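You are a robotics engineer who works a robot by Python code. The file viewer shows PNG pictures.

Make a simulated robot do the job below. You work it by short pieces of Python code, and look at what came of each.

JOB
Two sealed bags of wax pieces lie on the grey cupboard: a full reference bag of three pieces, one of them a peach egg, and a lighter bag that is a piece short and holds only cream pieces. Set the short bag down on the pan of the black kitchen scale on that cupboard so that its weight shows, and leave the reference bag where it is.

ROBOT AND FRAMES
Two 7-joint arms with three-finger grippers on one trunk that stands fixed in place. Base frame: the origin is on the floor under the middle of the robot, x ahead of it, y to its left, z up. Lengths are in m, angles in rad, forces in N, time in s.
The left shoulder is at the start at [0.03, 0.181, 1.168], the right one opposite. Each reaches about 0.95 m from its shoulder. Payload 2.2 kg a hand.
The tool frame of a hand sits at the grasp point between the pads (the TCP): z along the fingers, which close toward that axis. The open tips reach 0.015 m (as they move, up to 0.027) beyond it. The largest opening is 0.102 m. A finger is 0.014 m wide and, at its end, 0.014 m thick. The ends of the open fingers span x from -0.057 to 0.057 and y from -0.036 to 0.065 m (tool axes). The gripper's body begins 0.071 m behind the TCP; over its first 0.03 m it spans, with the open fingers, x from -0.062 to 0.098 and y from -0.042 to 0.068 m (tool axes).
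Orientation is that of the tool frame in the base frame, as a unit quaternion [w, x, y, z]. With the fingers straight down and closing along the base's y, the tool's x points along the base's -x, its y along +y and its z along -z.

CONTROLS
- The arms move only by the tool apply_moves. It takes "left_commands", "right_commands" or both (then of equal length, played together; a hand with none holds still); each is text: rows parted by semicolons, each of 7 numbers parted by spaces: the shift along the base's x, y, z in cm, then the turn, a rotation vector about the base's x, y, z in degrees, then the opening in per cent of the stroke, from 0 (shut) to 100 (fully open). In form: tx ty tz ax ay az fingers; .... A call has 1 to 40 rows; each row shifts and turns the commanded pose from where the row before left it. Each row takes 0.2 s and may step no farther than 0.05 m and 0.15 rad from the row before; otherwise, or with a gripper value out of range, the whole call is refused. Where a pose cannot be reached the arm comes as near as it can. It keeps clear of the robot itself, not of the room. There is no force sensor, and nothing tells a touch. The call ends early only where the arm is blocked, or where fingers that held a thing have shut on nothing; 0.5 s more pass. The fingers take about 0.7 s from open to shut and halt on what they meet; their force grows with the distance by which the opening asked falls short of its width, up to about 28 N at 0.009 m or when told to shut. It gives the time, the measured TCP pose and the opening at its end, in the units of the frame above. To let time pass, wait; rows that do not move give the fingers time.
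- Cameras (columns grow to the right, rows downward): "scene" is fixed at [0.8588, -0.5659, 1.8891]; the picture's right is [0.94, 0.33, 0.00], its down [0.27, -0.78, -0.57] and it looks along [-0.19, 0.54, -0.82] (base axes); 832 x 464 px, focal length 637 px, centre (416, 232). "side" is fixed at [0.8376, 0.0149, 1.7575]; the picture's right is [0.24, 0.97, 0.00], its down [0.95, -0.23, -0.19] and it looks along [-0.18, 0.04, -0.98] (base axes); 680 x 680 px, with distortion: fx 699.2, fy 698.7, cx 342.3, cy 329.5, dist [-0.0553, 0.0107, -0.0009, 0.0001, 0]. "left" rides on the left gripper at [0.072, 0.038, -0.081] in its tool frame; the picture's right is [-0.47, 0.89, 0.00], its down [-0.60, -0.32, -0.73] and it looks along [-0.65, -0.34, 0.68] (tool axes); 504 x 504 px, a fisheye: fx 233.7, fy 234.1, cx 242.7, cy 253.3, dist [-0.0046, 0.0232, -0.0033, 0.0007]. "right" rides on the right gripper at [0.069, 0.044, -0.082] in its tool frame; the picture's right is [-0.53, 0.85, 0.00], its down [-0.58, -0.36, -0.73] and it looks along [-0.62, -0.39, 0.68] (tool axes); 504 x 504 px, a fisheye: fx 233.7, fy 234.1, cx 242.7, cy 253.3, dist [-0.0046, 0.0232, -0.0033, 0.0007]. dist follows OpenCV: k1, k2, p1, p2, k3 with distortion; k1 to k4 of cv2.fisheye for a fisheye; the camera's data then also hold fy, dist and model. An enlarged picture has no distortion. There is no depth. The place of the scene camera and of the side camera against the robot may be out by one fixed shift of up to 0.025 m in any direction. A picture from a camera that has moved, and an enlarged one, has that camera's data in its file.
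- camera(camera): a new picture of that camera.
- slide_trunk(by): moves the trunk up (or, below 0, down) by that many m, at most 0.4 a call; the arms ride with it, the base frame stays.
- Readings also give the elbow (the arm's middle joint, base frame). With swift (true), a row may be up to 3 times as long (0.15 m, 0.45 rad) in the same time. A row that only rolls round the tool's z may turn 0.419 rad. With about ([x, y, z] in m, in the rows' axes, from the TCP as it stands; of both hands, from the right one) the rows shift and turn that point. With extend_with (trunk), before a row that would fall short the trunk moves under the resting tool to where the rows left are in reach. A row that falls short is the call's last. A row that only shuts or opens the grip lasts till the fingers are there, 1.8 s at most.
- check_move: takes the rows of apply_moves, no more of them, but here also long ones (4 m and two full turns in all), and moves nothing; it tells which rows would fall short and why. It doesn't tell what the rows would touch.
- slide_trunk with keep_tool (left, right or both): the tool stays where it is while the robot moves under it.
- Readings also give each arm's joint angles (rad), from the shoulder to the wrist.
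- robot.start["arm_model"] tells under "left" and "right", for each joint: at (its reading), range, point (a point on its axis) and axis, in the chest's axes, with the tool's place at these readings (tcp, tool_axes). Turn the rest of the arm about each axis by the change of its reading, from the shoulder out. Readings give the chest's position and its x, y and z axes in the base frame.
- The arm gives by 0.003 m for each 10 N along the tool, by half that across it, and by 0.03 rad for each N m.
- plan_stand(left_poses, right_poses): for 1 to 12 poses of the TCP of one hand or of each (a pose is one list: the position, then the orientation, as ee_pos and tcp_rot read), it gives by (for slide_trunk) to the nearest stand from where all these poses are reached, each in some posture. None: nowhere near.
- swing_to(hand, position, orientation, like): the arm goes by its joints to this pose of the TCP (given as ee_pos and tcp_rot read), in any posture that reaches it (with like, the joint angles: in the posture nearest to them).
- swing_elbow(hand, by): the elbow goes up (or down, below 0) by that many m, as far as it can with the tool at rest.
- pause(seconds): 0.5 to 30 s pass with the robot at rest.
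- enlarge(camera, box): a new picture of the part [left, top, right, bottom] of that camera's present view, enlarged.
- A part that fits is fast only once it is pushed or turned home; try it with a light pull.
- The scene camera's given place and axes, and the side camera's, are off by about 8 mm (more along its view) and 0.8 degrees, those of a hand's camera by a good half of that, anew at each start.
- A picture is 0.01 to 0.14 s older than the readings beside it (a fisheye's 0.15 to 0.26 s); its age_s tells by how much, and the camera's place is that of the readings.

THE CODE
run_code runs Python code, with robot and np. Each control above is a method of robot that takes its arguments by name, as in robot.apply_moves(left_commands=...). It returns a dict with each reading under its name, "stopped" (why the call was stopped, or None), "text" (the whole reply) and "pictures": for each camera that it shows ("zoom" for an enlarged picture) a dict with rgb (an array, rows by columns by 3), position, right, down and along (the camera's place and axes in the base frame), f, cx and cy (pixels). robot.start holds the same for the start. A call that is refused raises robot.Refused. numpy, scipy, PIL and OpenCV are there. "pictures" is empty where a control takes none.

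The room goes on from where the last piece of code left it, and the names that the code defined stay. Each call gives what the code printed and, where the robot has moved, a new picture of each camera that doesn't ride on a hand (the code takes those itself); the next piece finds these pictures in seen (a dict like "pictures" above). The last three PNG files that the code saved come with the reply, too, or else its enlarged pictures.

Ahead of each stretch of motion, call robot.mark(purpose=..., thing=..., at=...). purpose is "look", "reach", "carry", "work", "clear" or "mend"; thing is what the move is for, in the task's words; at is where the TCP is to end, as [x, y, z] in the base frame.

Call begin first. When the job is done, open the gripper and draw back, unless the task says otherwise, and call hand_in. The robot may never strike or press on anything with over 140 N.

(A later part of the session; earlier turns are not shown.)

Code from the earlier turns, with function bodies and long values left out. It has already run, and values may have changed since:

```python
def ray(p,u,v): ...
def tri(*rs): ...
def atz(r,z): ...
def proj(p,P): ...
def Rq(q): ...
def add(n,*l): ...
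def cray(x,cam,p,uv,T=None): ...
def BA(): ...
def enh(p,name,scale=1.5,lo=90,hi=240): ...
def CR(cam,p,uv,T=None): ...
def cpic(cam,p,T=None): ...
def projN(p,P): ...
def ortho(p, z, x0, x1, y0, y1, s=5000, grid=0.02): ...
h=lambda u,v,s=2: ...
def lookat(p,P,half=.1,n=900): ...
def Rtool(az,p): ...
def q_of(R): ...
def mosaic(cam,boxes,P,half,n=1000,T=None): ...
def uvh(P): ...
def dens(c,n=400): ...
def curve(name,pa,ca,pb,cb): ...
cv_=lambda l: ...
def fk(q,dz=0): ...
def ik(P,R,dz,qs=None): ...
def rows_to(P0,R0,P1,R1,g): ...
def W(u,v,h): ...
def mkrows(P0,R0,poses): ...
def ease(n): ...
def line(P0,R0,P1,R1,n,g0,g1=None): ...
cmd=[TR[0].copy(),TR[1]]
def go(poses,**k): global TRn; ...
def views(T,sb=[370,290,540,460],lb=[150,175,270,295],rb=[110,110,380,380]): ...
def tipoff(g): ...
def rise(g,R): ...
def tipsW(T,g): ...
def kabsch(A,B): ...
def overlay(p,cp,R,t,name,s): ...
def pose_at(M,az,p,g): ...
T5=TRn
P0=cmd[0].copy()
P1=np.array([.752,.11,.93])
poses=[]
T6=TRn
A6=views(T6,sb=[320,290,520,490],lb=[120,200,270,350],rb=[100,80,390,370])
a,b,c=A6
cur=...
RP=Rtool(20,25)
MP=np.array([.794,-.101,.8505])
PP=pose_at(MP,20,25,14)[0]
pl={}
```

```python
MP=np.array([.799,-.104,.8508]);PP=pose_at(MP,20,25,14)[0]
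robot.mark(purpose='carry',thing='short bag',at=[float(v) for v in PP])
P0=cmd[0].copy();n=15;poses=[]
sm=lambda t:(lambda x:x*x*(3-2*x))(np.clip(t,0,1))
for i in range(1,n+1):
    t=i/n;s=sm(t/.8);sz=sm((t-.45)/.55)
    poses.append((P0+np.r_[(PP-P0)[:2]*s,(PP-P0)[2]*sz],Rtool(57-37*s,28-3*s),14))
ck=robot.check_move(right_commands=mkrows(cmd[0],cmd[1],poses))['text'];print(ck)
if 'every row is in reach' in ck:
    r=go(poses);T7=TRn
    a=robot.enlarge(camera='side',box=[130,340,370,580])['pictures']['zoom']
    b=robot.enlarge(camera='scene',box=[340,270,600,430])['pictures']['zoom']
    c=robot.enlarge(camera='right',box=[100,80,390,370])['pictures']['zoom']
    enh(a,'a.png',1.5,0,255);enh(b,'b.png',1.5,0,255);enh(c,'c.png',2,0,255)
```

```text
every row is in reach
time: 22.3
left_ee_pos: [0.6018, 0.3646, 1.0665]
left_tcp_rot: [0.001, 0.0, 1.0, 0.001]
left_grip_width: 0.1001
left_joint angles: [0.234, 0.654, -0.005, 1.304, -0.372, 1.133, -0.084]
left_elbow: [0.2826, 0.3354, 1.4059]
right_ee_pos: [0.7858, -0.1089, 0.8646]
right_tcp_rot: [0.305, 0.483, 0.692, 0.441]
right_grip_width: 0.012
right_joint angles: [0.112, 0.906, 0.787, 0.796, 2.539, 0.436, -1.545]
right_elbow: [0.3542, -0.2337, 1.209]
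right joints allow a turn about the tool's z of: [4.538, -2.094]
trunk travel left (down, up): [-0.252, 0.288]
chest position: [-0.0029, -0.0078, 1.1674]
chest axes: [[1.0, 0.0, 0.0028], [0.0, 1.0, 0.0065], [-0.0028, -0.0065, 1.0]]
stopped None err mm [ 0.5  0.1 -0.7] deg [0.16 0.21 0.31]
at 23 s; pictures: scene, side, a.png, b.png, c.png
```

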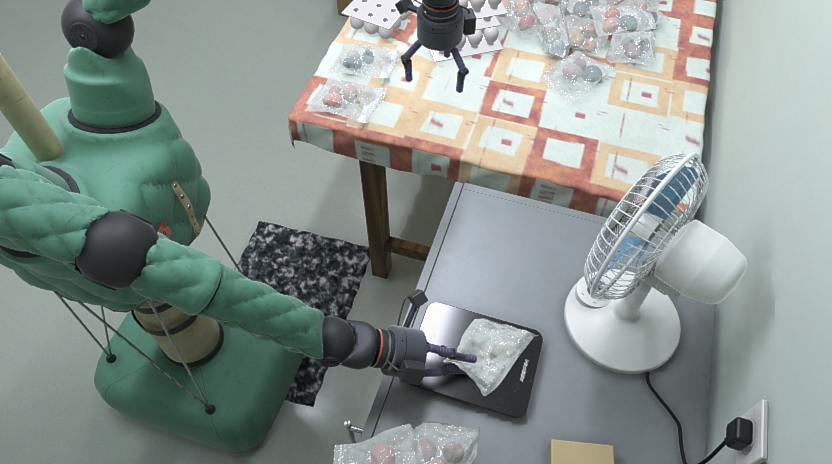

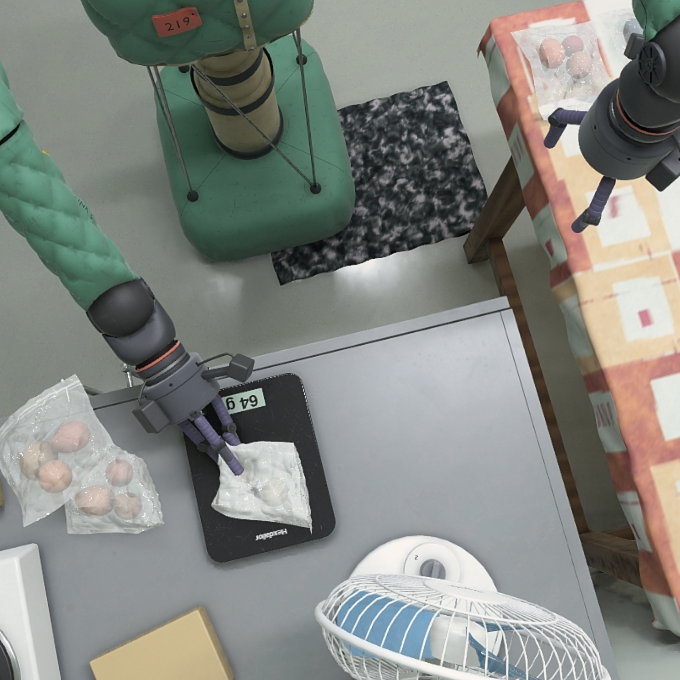

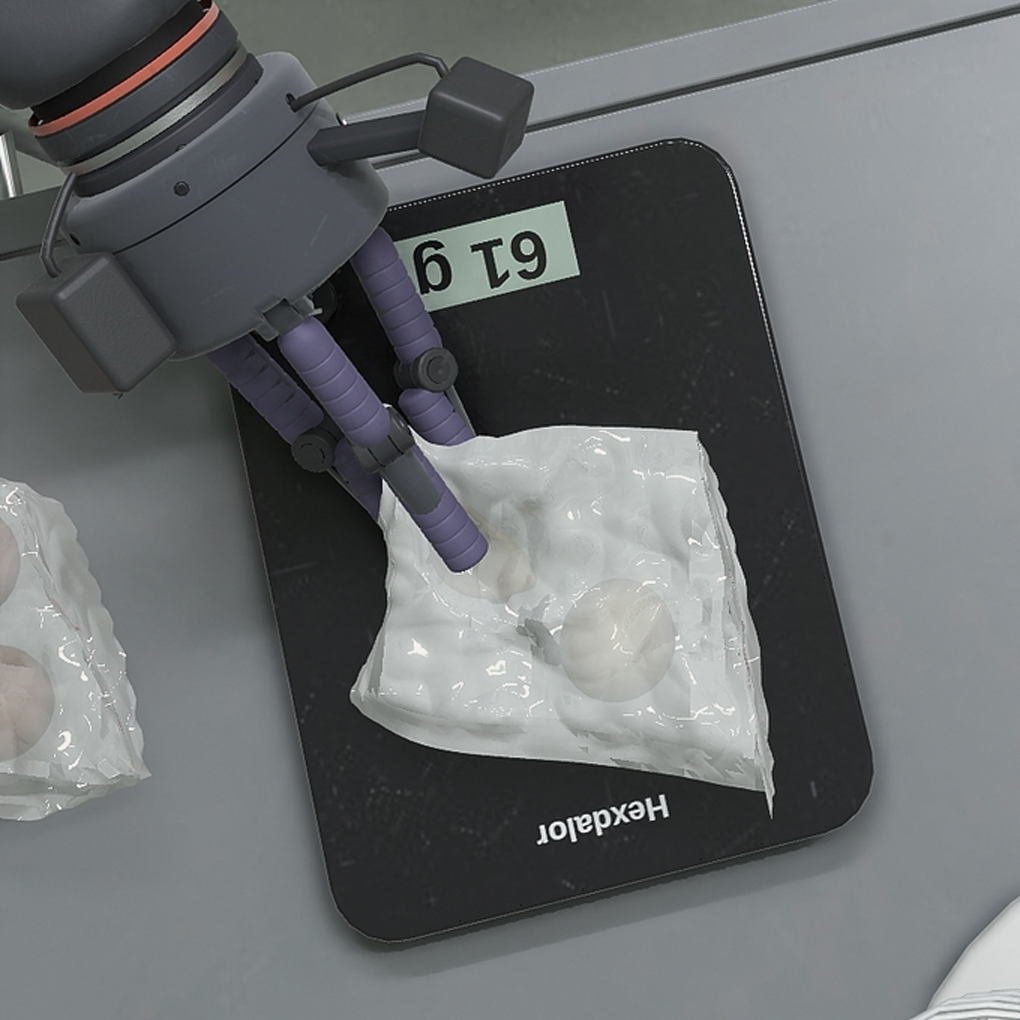

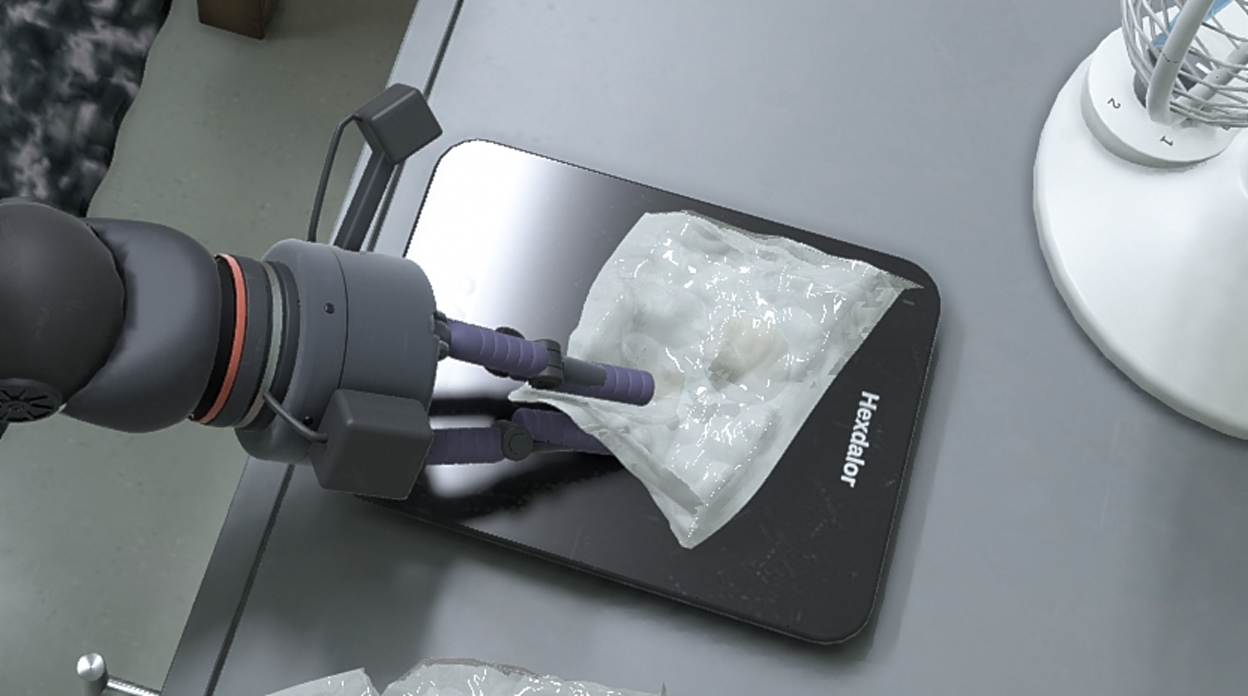

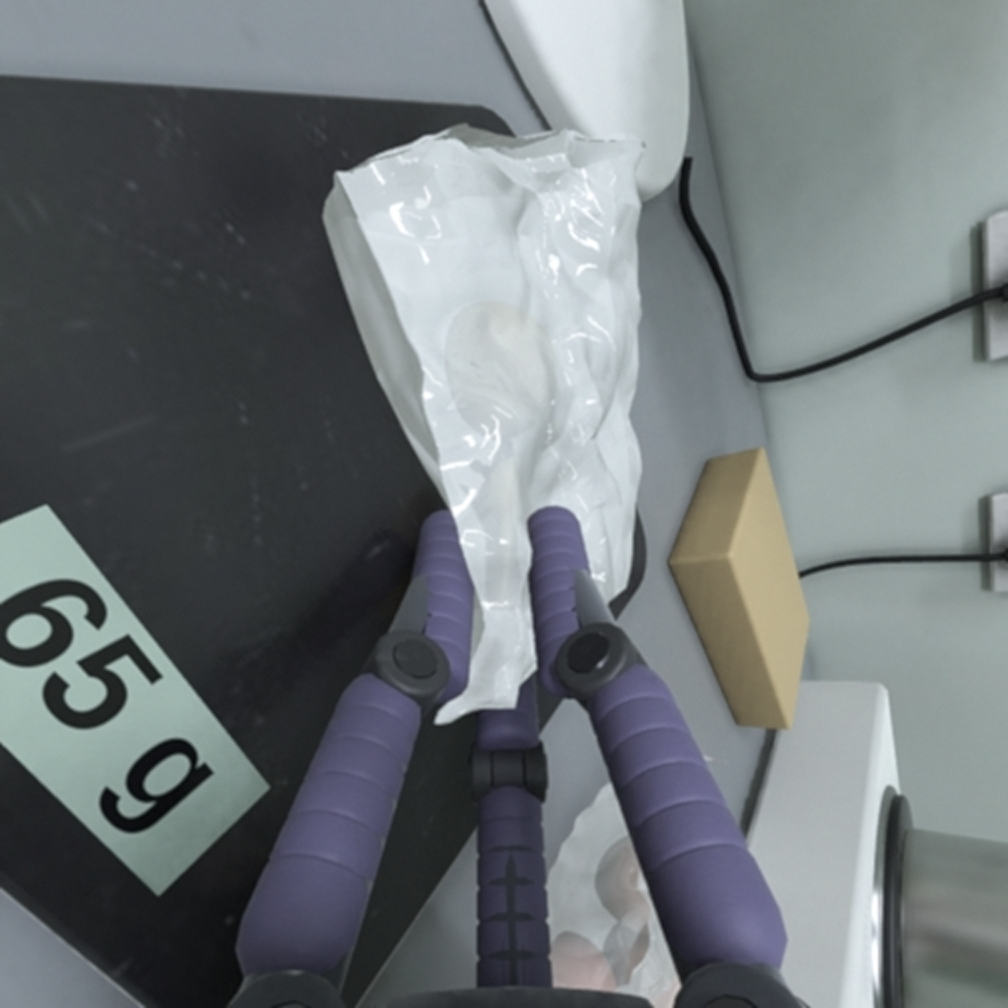

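```python
robot.mark(purpose='clear',thing='short bag',at=[.63,-.16,.98])
P0=cmd[0].copy();RP=cmd[1]
poses=[(P0+[0,0,rise(14,RP)-rise(g,RP)],RP,g) for g in (22,32,42,52,62,72,82,92)]
r=go(poses);T8=TRn
def views2():
    a=robot.enlarge(camera='side',box=[130,340,370,580])['pictures']['zoom']
    b=robot.enlarge(camera='scene',box=[340,270,600,430])['pictures']['zoom']
    c=robot.enlarge(camera='right',box=[100,80,390,370])['pictures']['zoom']
    enh(a,'a.png',1.5,0,255);enh(b,'b.png',1.5,0,255);enh(c,'c.png',2,0,255)
    return a,b,c
A8=views2()
```

```text
time: 25.3
left_ee_pos: [0.6018, 0.3646, 1.0664]
left_tcp_rot: [0.001, 0.0, 1.0, 0.001]
left_grip_width: 0.1001
left_joint angles: [0.234, 0.654, -0.005, 1.304, -0.372, 1.133, -0.084]
left_elbow: [0.2826, 0.3354, 1.4059]
right_ee_pos: [0.7863, -0.108, 0.8795]
right_tcp_rot: [0.308, 0.482, 0.69, 0.444]
right_grip_width: 0.091
right_joint angles: [0.103, 0.867, 0.799, 0.815, 2.546, 0.435, -1.546]
right_elbow: [0.3524, -0.2307, 1.2183]
right joints allow a turn about the tool's z of: [4.538, -2.094]
trunk travel left (down, up): [-0.252, 0.288]
chest position: [-0.0029, -0.0078, 1.1674]
chest axes: [[1.0, 0.0, 0.0028], [0.0, 1.0, 0.0065], [-0.0028, -0.0065, 1.0]]
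stopped None err mm [ 1.   1.  -0.5] deg [ 0.3  -0.32  0.24]
at 25 s; pictures: scene, side, a.png, b.png, c.png
```

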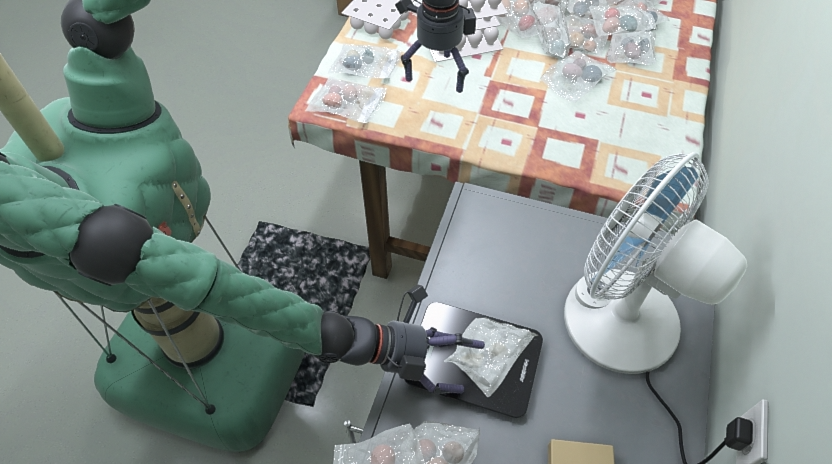

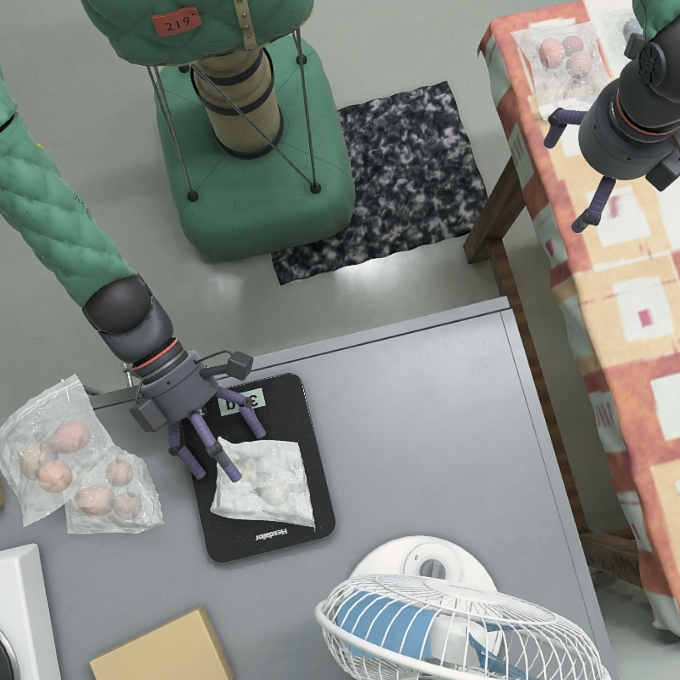

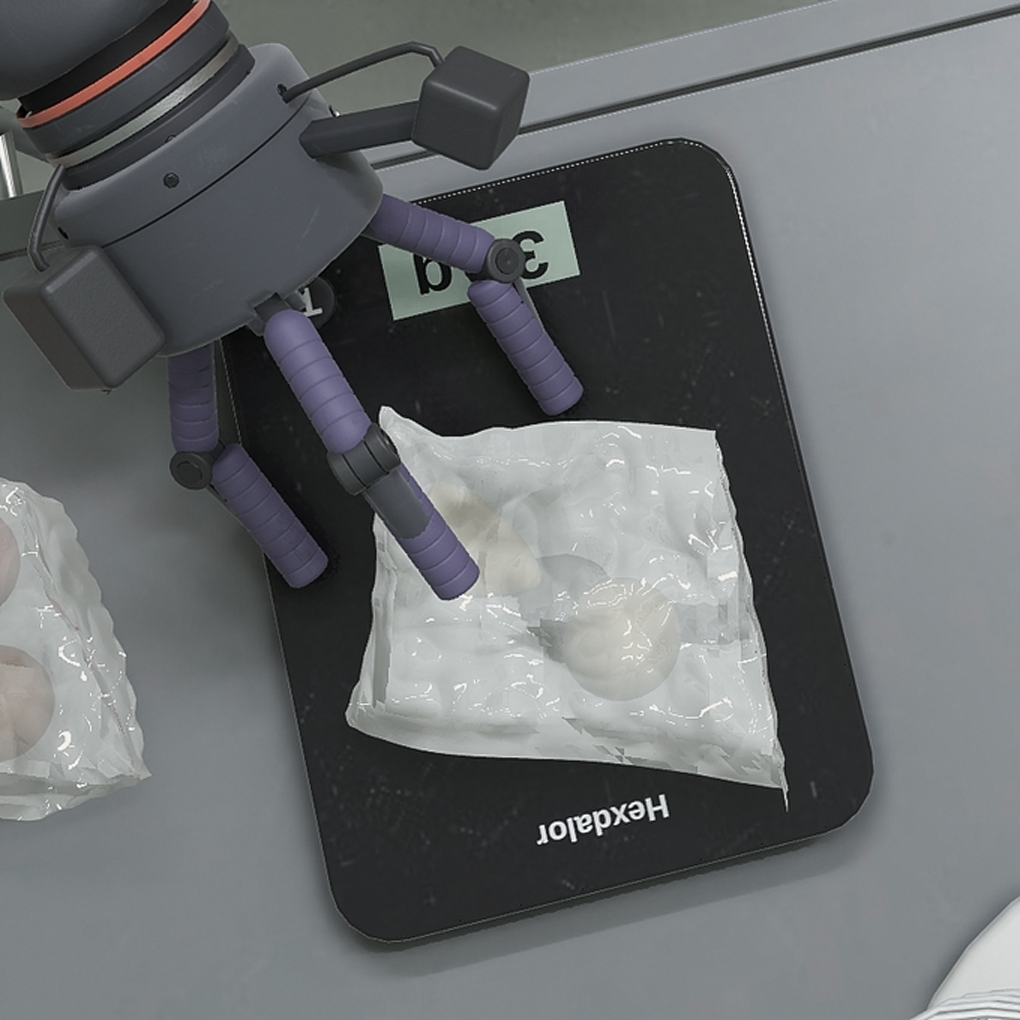

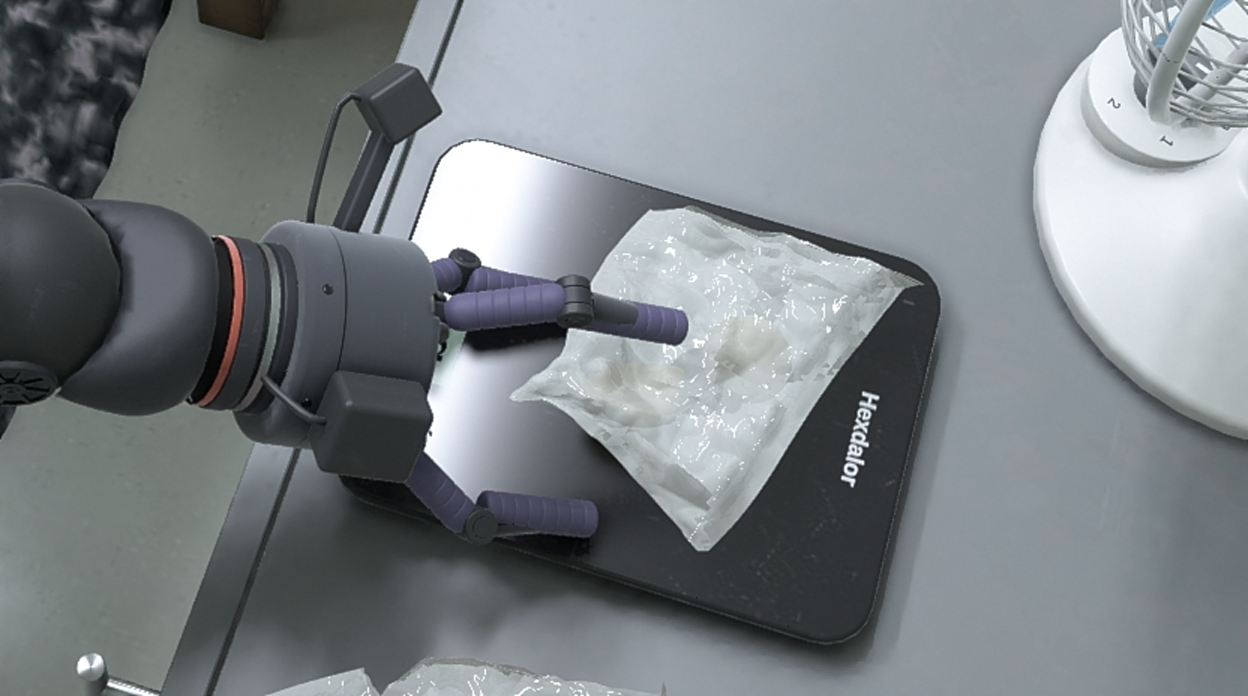

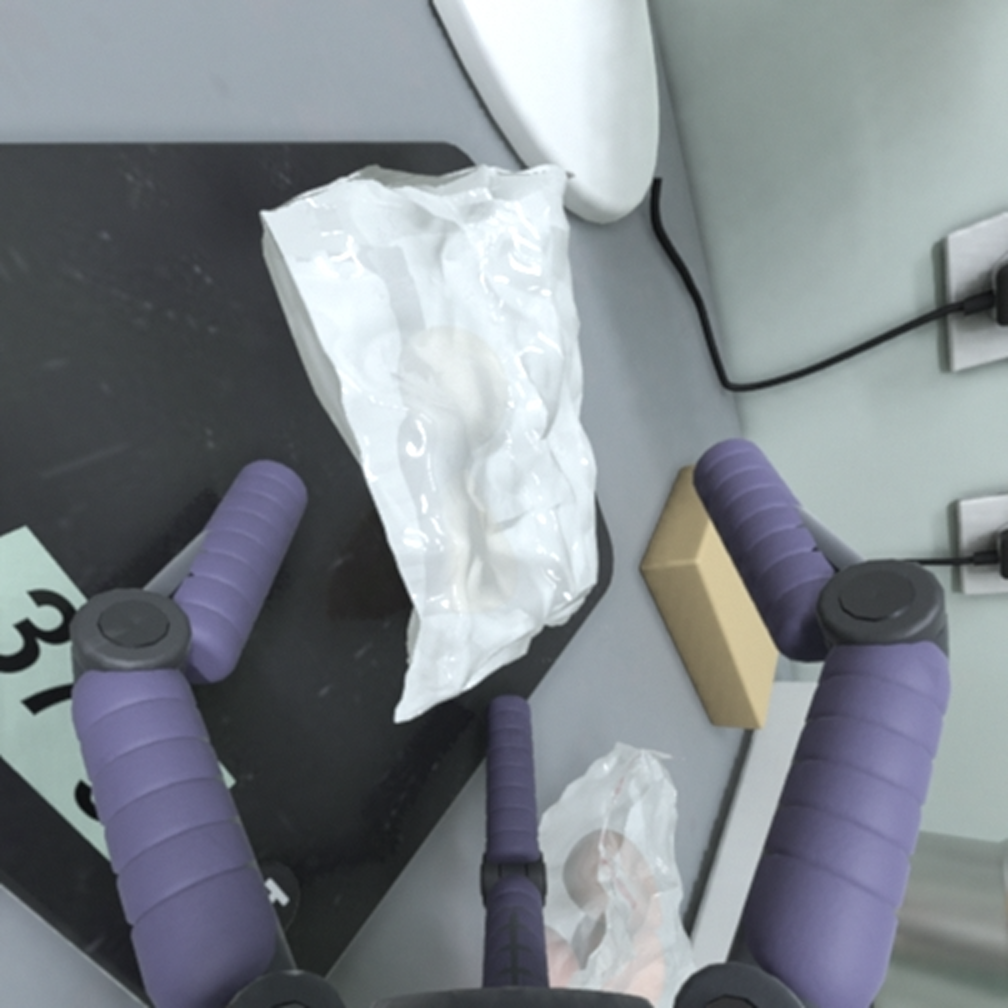

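```python
PE=np.array([.665,-.135,1.0])
poses=line(cmd[0],cmd[1],PE,Rtool(24,25),9,92,100)
q=np.array(r['right_joint angles'])
for P,R,g in poses: q,e=ik(P,R,0,q)
print(q.round(2),round(e,2))
ck=robot.check_move(right_commands=mkrows(cmd[0],cmd[1],poses))['text'];print(ck)
if 'every row is in reach' in ck:
    robot.mark(purpose='clear',thing='short bag',at=[float(v) for v in PE])
    r=go(poses)
    a=robot.enlarge(camera='side',box=[150,360,360,570])['pictures']['zoom']
    b=robot.enlarge(camera='scene',box=[340,270,600,430])['pictures']['zoom']
    c=robot.enlarge(camera='side',box=[0,360,190,550])['pictures']['zoom']
```

```text
[ 0.13  0.23  0.97  1.37  2.46  0.51 -1.53] 0.0
every row is in reach
time: 27.9
left_ee_pos: [0.6018, 0.3645, 1.0664]
left_tcp_rot: [0.001, 0.0, 1.0, 0.001]
left_grip_width: 0.1001
left_joint angles: [0.234, 0.656, -0.005, 1.302, -0.372, 1.134, -0.084]
left_elbow: [0.2796, 0.3302, 1.4037]
right_ee_pos: [0.6655, -0.1341, 0.9997]
right_tcp_rot: [0.293, 0.46, 0.705, 0.453]
right_grip_width: 0.099
right_joint angles: [0.119, 0.225, 1.005, 1.326, 2.475, 0.497, -1.538]
right_elbow: [0.2556, -0.2803, 1.354]
right joints allow a turn about the tool's z of: [4.712, -1.92]
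trunk travel left (down, up): [-0.252, 0.288]
chest position: [-0.0037, -0.0076, 1.1676]
chest axes: [[1.0, 0.0, 0.0032], [0.0, 1.0, 0.0066], [-0.0032, -0.0066, 1.0]]
stopped None err mm [ 0.5  0.9 -0.3] deg [ 0.32 -0.2  -0.11]
at 28 s; pictures: scene, side, 098_zoom.png, 099_zoom.png, 100_zoom.png
```

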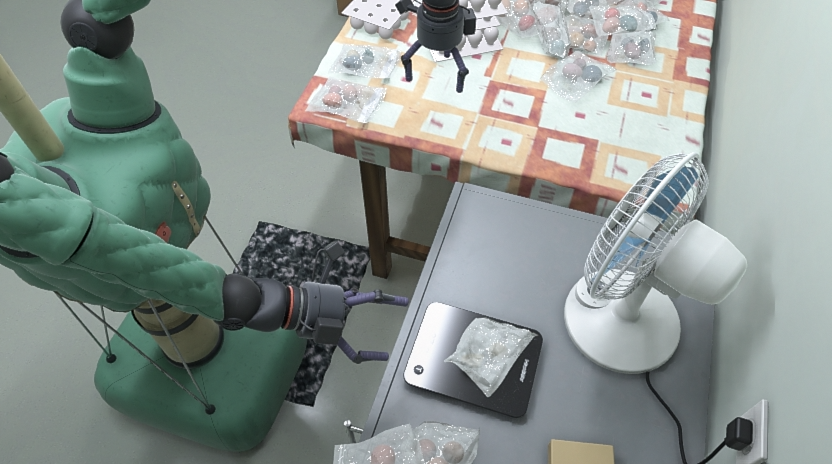

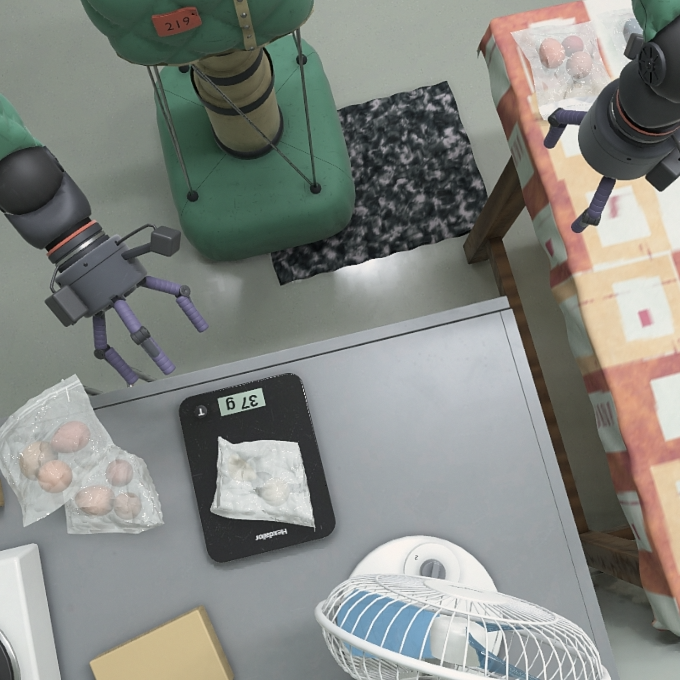

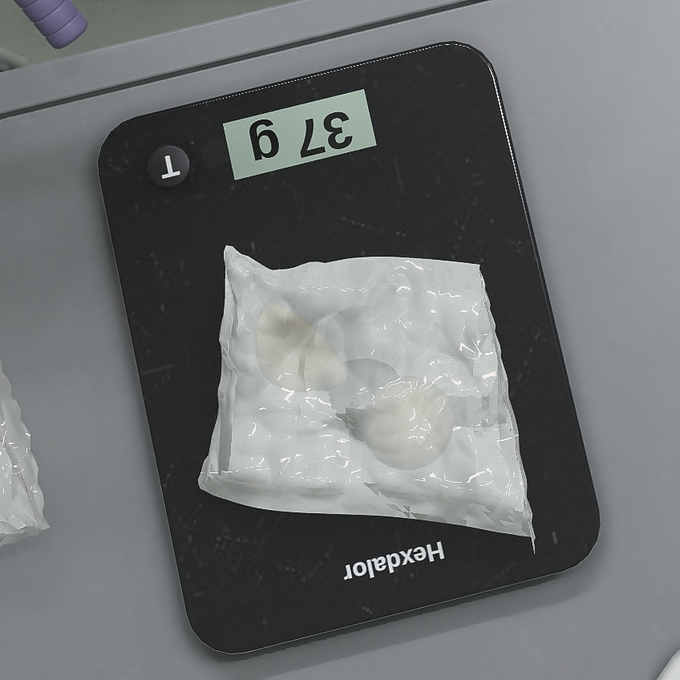

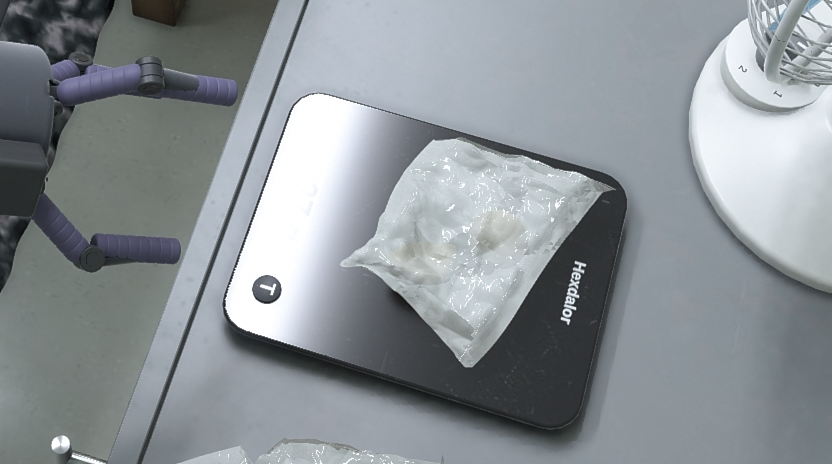

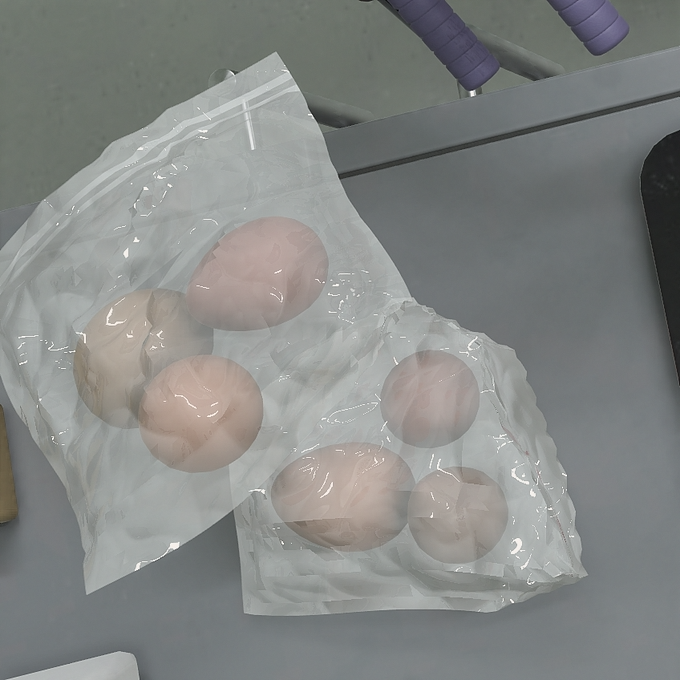

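Request:
hand_in()

```text
Handed in.
```

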